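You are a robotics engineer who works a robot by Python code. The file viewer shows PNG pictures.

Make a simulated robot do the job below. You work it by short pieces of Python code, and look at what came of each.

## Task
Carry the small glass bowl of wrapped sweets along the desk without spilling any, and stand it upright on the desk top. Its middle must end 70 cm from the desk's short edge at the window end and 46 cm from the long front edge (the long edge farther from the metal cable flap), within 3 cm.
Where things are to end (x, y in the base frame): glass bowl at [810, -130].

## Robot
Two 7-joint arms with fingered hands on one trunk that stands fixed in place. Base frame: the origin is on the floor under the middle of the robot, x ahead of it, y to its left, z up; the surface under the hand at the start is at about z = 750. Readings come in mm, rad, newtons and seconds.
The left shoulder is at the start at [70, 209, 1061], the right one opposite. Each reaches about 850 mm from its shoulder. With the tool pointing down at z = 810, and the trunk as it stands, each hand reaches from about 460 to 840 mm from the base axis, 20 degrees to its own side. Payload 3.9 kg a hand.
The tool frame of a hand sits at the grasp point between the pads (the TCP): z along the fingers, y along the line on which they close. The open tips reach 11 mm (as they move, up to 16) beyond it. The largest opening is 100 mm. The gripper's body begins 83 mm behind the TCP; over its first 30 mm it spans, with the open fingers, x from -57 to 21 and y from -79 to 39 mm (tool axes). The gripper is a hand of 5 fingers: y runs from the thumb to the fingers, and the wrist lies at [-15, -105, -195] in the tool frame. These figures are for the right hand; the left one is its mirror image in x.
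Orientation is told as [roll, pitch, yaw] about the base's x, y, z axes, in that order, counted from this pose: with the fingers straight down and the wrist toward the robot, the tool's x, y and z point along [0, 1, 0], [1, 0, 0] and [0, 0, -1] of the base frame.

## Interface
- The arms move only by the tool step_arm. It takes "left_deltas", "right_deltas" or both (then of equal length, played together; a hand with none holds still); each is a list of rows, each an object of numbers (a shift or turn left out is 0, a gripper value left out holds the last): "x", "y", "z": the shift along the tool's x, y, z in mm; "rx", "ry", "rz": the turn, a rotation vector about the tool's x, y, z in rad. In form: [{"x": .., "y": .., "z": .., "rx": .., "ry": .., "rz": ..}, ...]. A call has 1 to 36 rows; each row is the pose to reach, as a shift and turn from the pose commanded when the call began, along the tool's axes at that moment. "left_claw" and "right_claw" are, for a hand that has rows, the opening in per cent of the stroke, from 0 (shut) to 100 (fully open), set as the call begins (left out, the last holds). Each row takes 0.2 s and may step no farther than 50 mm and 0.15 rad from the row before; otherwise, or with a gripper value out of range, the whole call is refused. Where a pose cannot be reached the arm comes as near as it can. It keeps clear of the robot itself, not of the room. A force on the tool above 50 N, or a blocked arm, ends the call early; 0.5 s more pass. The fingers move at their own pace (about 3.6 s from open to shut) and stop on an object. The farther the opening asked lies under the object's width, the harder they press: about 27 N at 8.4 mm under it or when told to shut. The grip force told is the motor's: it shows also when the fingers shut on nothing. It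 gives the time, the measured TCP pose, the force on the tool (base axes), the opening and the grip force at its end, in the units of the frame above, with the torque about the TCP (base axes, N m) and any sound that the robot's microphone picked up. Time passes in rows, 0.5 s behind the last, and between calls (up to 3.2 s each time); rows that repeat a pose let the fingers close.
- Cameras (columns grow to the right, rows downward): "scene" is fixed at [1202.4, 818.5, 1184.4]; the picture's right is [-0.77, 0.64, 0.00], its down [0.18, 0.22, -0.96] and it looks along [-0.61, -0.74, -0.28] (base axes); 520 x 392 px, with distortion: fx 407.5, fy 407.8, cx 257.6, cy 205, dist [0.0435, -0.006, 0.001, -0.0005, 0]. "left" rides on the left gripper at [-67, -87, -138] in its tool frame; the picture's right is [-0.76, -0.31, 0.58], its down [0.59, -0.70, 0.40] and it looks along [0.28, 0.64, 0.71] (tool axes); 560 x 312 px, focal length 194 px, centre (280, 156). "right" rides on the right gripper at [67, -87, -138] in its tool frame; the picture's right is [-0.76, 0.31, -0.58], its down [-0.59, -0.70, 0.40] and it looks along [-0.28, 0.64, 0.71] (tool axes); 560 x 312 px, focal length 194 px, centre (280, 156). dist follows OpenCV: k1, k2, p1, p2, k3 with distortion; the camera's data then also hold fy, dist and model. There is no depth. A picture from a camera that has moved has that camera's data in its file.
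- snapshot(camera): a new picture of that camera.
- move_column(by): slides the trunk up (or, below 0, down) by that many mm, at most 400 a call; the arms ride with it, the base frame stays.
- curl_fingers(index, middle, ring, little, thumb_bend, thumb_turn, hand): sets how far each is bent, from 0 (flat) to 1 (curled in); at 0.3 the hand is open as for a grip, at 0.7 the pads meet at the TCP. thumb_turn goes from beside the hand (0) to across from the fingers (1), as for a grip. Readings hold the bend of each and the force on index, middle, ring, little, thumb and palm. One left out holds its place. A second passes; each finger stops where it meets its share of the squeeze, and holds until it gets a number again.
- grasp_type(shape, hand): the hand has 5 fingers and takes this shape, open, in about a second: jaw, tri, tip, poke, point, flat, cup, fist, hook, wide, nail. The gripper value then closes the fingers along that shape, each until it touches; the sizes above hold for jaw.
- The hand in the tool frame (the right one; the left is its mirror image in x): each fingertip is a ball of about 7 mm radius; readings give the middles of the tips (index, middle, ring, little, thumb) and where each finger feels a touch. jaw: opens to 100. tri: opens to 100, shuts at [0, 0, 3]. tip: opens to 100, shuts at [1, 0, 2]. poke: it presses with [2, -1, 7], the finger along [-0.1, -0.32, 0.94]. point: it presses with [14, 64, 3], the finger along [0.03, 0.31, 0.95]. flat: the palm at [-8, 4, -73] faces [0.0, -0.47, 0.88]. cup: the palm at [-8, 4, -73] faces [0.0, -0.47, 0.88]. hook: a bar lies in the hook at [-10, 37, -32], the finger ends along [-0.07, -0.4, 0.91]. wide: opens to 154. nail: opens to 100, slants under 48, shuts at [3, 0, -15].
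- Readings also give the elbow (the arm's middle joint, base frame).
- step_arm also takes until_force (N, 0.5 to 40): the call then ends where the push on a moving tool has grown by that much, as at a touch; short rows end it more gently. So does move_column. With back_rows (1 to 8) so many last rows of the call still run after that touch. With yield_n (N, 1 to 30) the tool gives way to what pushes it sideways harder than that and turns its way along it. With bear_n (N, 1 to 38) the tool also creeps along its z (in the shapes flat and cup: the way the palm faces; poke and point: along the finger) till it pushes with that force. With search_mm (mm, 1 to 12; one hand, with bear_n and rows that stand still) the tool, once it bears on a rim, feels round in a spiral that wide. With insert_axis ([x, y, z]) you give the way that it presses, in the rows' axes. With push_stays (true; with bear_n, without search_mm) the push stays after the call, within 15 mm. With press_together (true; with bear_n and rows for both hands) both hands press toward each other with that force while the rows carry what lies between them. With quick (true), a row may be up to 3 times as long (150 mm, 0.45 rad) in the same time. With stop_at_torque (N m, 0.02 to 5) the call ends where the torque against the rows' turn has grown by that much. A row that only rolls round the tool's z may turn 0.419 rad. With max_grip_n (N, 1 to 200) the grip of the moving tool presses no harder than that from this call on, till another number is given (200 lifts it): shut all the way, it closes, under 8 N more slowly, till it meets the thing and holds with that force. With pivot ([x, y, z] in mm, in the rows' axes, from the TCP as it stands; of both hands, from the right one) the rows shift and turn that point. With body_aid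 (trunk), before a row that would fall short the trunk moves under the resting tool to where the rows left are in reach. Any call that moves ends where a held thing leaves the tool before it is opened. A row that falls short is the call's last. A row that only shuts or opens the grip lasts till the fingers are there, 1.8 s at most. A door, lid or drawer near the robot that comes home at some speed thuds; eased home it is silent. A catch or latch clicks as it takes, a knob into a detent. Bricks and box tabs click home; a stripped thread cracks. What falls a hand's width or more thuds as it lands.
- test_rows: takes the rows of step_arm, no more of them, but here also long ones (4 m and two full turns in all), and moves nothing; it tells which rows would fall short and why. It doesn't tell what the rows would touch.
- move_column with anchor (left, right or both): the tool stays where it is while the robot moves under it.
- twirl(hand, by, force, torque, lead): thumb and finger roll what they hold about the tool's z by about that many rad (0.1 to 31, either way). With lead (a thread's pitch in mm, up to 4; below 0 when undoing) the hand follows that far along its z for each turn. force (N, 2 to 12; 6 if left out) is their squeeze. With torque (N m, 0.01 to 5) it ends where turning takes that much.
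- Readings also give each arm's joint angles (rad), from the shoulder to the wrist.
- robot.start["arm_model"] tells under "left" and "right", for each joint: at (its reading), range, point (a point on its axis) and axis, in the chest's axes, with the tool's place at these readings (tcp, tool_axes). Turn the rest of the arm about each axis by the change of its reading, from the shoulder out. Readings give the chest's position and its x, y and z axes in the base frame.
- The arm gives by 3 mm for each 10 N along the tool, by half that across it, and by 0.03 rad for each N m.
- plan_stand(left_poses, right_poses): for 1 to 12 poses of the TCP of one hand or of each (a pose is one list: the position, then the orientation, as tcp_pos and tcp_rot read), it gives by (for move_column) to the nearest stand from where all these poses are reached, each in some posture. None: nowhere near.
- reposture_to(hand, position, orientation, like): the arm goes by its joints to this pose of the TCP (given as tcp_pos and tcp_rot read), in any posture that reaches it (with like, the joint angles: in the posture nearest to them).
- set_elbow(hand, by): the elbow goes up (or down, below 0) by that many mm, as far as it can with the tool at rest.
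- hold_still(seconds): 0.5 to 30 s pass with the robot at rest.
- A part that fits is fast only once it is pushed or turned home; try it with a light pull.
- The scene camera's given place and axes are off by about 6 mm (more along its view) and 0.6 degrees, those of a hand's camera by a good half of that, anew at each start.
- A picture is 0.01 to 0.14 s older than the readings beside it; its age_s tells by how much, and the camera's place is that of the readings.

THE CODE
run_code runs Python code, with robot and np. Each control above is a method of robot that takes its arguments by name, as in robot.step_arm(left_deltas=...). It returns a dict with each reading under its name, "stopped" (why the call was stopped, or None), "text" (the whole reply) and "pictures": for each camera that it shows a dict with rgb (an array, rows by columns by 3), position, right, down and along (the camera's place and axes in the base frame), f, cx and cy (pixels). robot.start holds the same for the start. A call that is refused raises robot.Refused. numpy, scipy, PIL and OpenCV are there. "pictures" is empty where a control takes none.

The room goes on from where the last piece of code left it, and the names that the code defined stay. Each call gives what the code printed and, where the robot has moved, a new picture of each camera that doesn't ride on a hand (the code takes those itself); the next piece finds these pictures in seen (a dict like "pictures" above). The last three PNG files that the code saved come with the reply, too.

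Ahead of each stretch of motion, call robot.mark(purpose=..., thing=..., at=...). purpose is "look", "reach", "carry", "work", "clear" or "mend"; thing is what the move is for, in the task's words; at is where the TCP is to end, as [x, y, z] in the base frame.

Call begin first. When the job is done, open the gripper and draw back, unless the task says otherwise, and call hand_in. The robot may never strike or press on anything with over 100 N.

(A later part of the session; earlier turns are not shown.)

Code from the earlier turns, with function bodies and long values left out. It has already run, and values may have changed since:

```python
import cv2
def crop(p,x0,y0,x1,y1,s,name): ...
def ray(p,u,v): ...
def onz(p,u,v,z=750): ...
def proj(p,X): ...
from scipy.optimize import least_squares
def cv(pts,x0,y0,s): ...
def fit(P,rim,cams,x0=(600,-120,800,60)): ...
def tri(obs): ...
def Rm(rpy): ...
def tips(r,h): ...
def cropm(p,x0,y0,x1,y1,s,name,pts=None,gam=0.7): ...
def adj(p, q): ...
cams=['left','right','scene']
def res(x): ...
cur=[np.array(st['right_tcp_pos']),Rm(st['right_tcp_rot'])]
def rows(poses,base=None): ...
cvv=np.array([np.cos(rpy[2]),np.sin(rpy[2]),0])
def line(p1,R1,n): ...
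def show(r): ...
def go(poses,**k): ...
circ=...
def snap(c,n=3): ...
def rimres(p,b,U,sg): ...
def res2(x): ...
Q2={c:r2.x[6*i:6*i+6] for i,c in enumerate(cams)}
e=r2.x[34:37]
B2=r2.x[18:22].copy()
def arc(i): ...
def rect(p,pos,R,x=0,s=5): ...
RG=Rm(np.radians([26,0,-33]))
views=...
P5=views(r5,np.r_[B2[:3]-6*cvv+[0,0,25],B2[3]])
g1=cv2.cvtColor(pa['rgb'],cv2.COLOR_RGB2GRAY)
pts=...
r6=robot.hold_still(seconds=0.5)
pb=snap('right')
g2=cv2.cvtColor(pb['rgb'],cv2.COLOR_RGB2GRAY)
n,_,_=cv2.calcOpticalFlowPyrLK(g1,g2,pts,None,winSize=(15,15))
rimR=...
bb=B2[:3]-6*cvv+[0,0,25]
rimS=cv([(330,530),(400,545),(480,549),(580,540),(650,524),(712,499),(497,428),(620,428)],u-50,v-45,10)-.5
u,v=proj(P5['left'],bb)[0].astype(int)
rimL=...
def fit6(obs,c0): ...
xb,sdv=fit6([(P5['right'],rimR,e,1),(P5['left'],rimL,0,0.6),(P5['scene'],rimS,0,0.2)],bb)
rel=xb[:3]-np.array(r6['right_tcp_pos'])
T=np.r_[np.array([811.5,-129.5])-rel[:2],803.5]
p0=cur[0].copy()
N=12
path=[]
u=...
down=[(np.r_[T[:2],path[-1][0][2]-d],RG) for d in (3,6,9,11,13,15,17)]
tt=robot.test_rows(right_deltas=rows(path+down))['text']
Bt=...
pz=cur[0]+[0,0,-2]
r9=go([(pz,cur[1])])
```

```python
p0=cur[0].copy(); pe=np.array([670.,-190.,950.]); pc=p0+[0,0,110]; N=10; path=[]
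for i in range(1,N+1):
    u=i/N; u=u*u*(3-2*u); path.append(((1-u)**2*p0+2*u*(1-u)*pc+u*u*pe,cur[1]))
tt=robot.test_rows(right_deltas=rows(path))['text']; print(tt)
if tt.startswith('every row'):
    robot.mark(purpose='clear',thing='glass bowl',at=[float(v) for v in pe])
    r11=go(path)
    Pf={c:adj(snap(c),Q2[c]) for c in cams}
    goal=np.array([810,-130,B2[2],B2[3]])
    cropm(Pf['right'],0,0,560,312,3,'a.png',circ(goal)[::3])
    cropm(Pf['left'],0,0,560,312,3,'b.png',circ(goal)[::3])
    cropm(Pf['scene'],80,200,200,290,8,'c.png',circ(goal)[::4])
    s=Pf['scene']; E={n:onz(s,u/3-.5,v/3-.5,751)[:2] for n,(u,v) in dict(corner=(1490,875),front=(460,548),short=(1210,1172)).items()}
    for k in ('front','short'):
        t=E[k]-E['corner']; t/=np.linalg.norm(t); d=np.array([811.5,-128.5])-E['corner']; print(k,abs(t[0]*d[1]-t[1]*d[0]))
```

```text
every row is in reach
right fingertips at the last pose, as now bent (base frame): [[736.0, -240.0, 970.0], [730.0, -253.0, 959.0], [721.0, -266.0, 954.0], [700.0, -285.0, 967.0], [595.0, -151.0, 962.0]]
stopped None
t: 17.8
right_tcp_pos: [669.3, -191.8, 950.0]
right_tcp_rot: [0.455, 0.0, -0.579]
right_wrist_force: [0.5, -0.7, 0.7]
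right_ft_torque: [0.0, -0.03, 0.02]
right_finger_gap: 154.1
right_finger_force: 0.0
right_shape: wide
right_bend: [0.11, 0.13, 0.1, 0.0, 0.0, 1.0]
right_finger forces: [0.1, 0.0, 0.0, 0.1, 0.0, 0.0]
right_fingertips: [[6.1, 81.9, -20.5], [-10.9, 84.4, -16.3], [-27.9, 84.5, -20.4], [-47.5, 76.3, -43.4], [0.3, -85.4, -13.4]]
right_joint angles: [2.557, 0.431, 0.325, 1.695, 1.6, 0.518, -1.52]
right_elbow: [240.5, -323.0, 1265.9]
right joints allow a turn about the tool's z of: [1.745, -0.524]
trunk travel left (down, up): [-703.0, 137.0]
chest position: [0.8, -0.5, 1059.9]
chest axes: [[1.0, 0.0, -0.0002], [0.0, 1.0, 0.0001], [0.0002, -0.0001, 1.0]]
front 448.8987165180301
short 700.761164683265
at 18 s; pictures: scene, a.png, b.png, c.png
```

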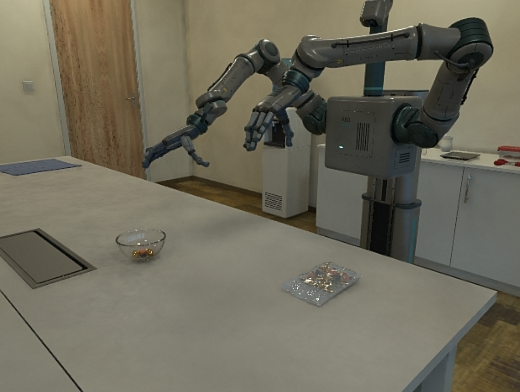

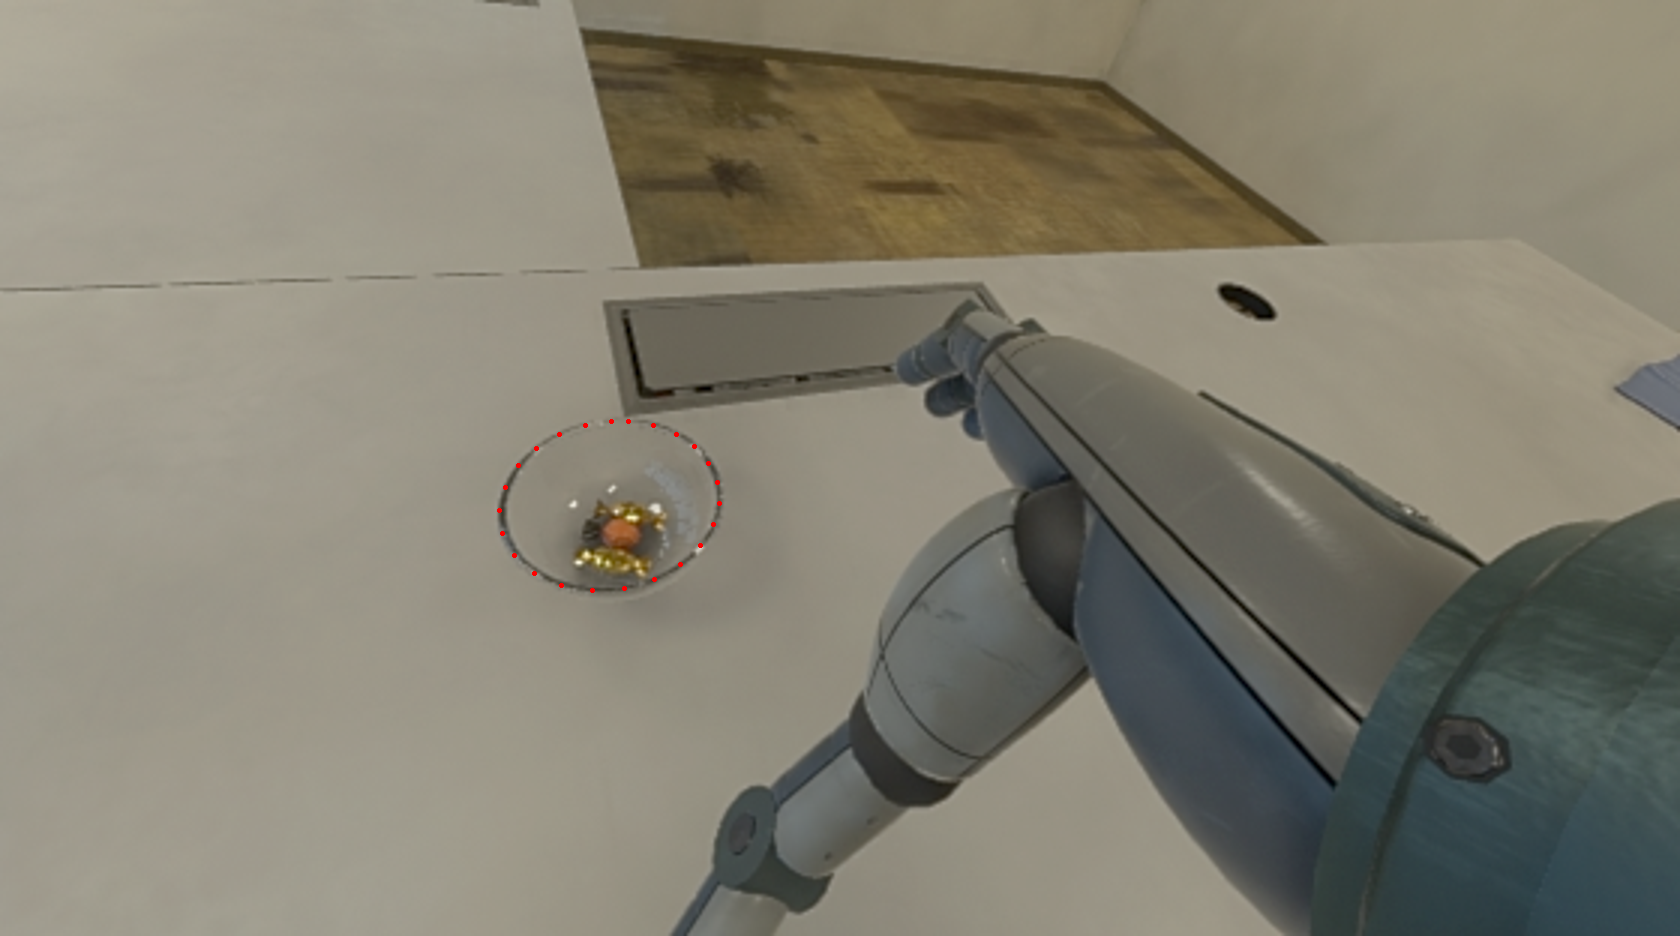

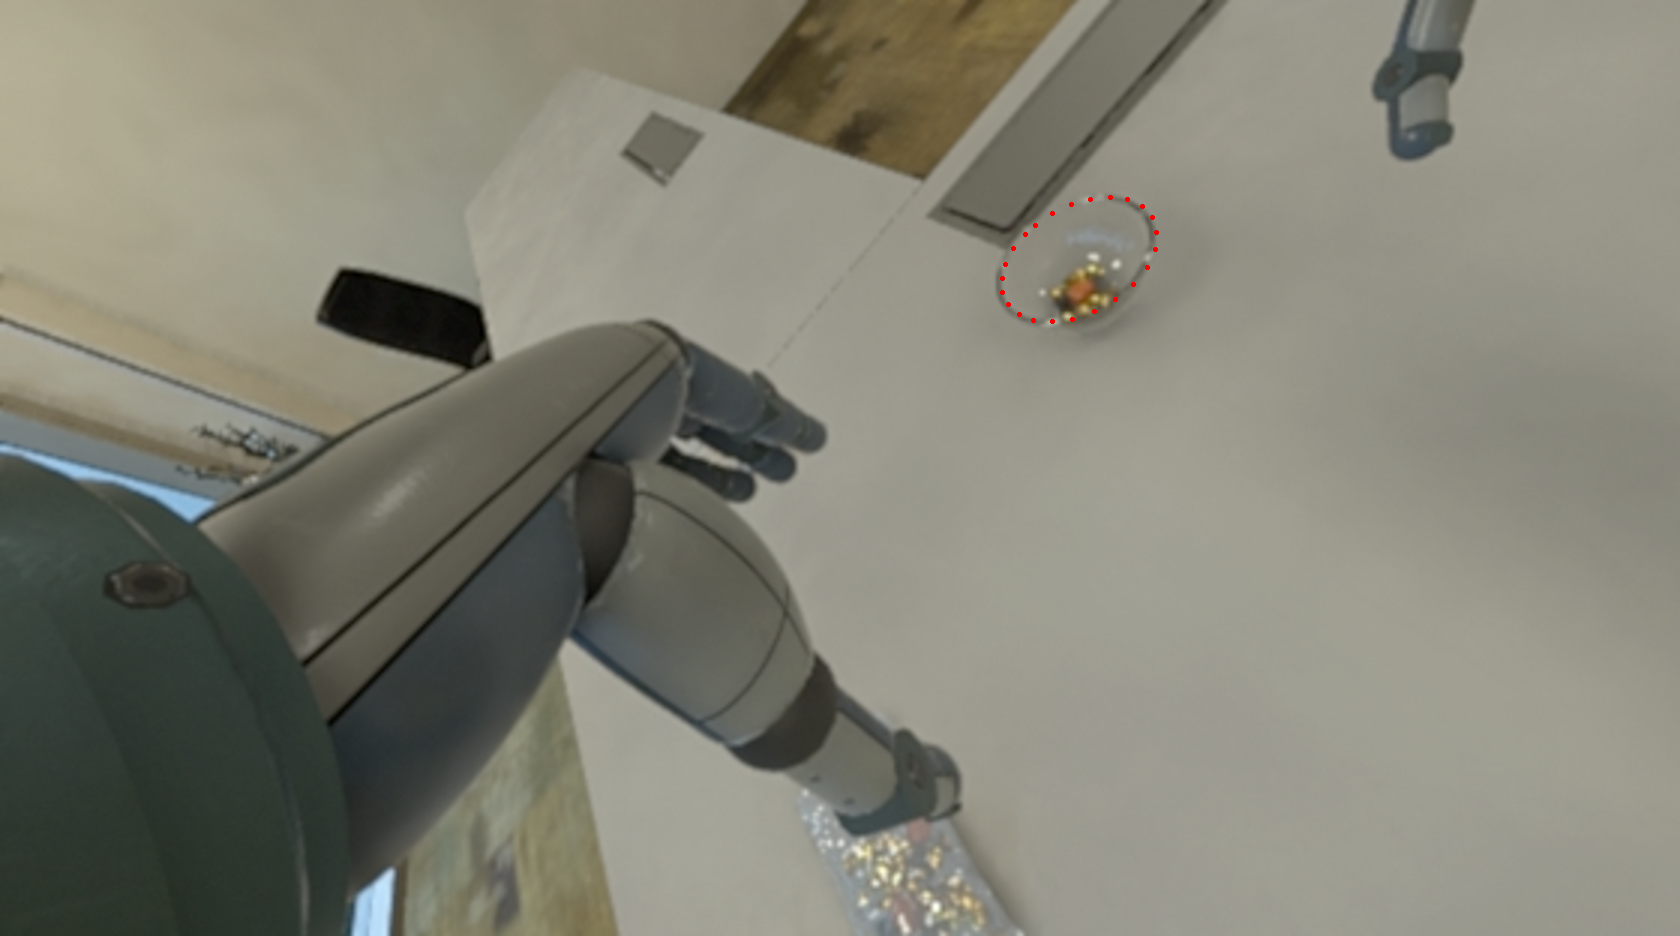

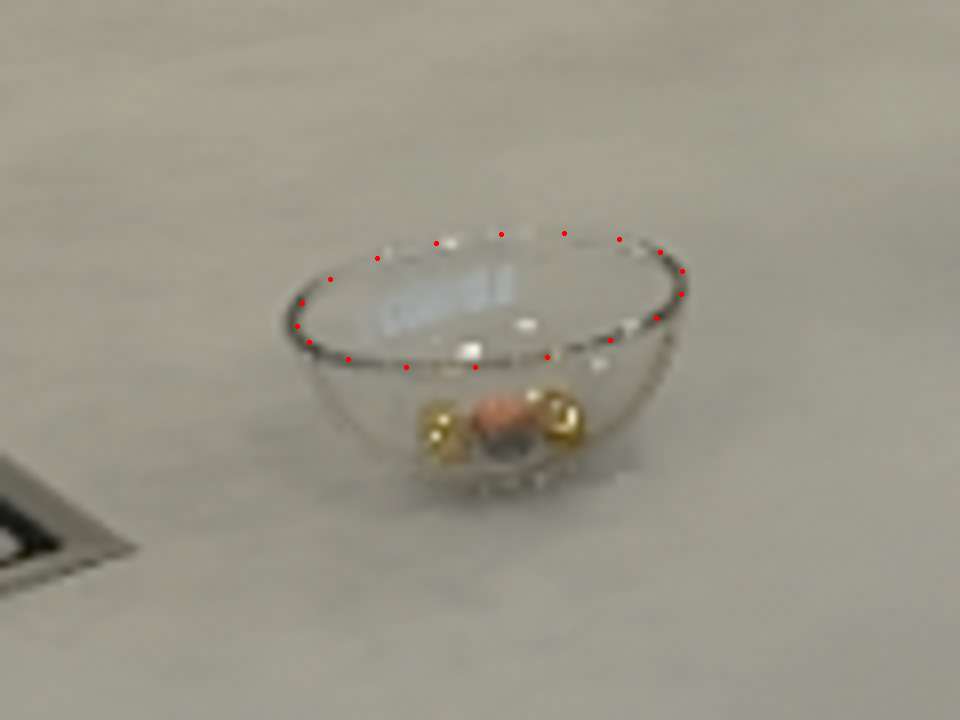

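Request:
hand_in()

```text
Handed in.
```

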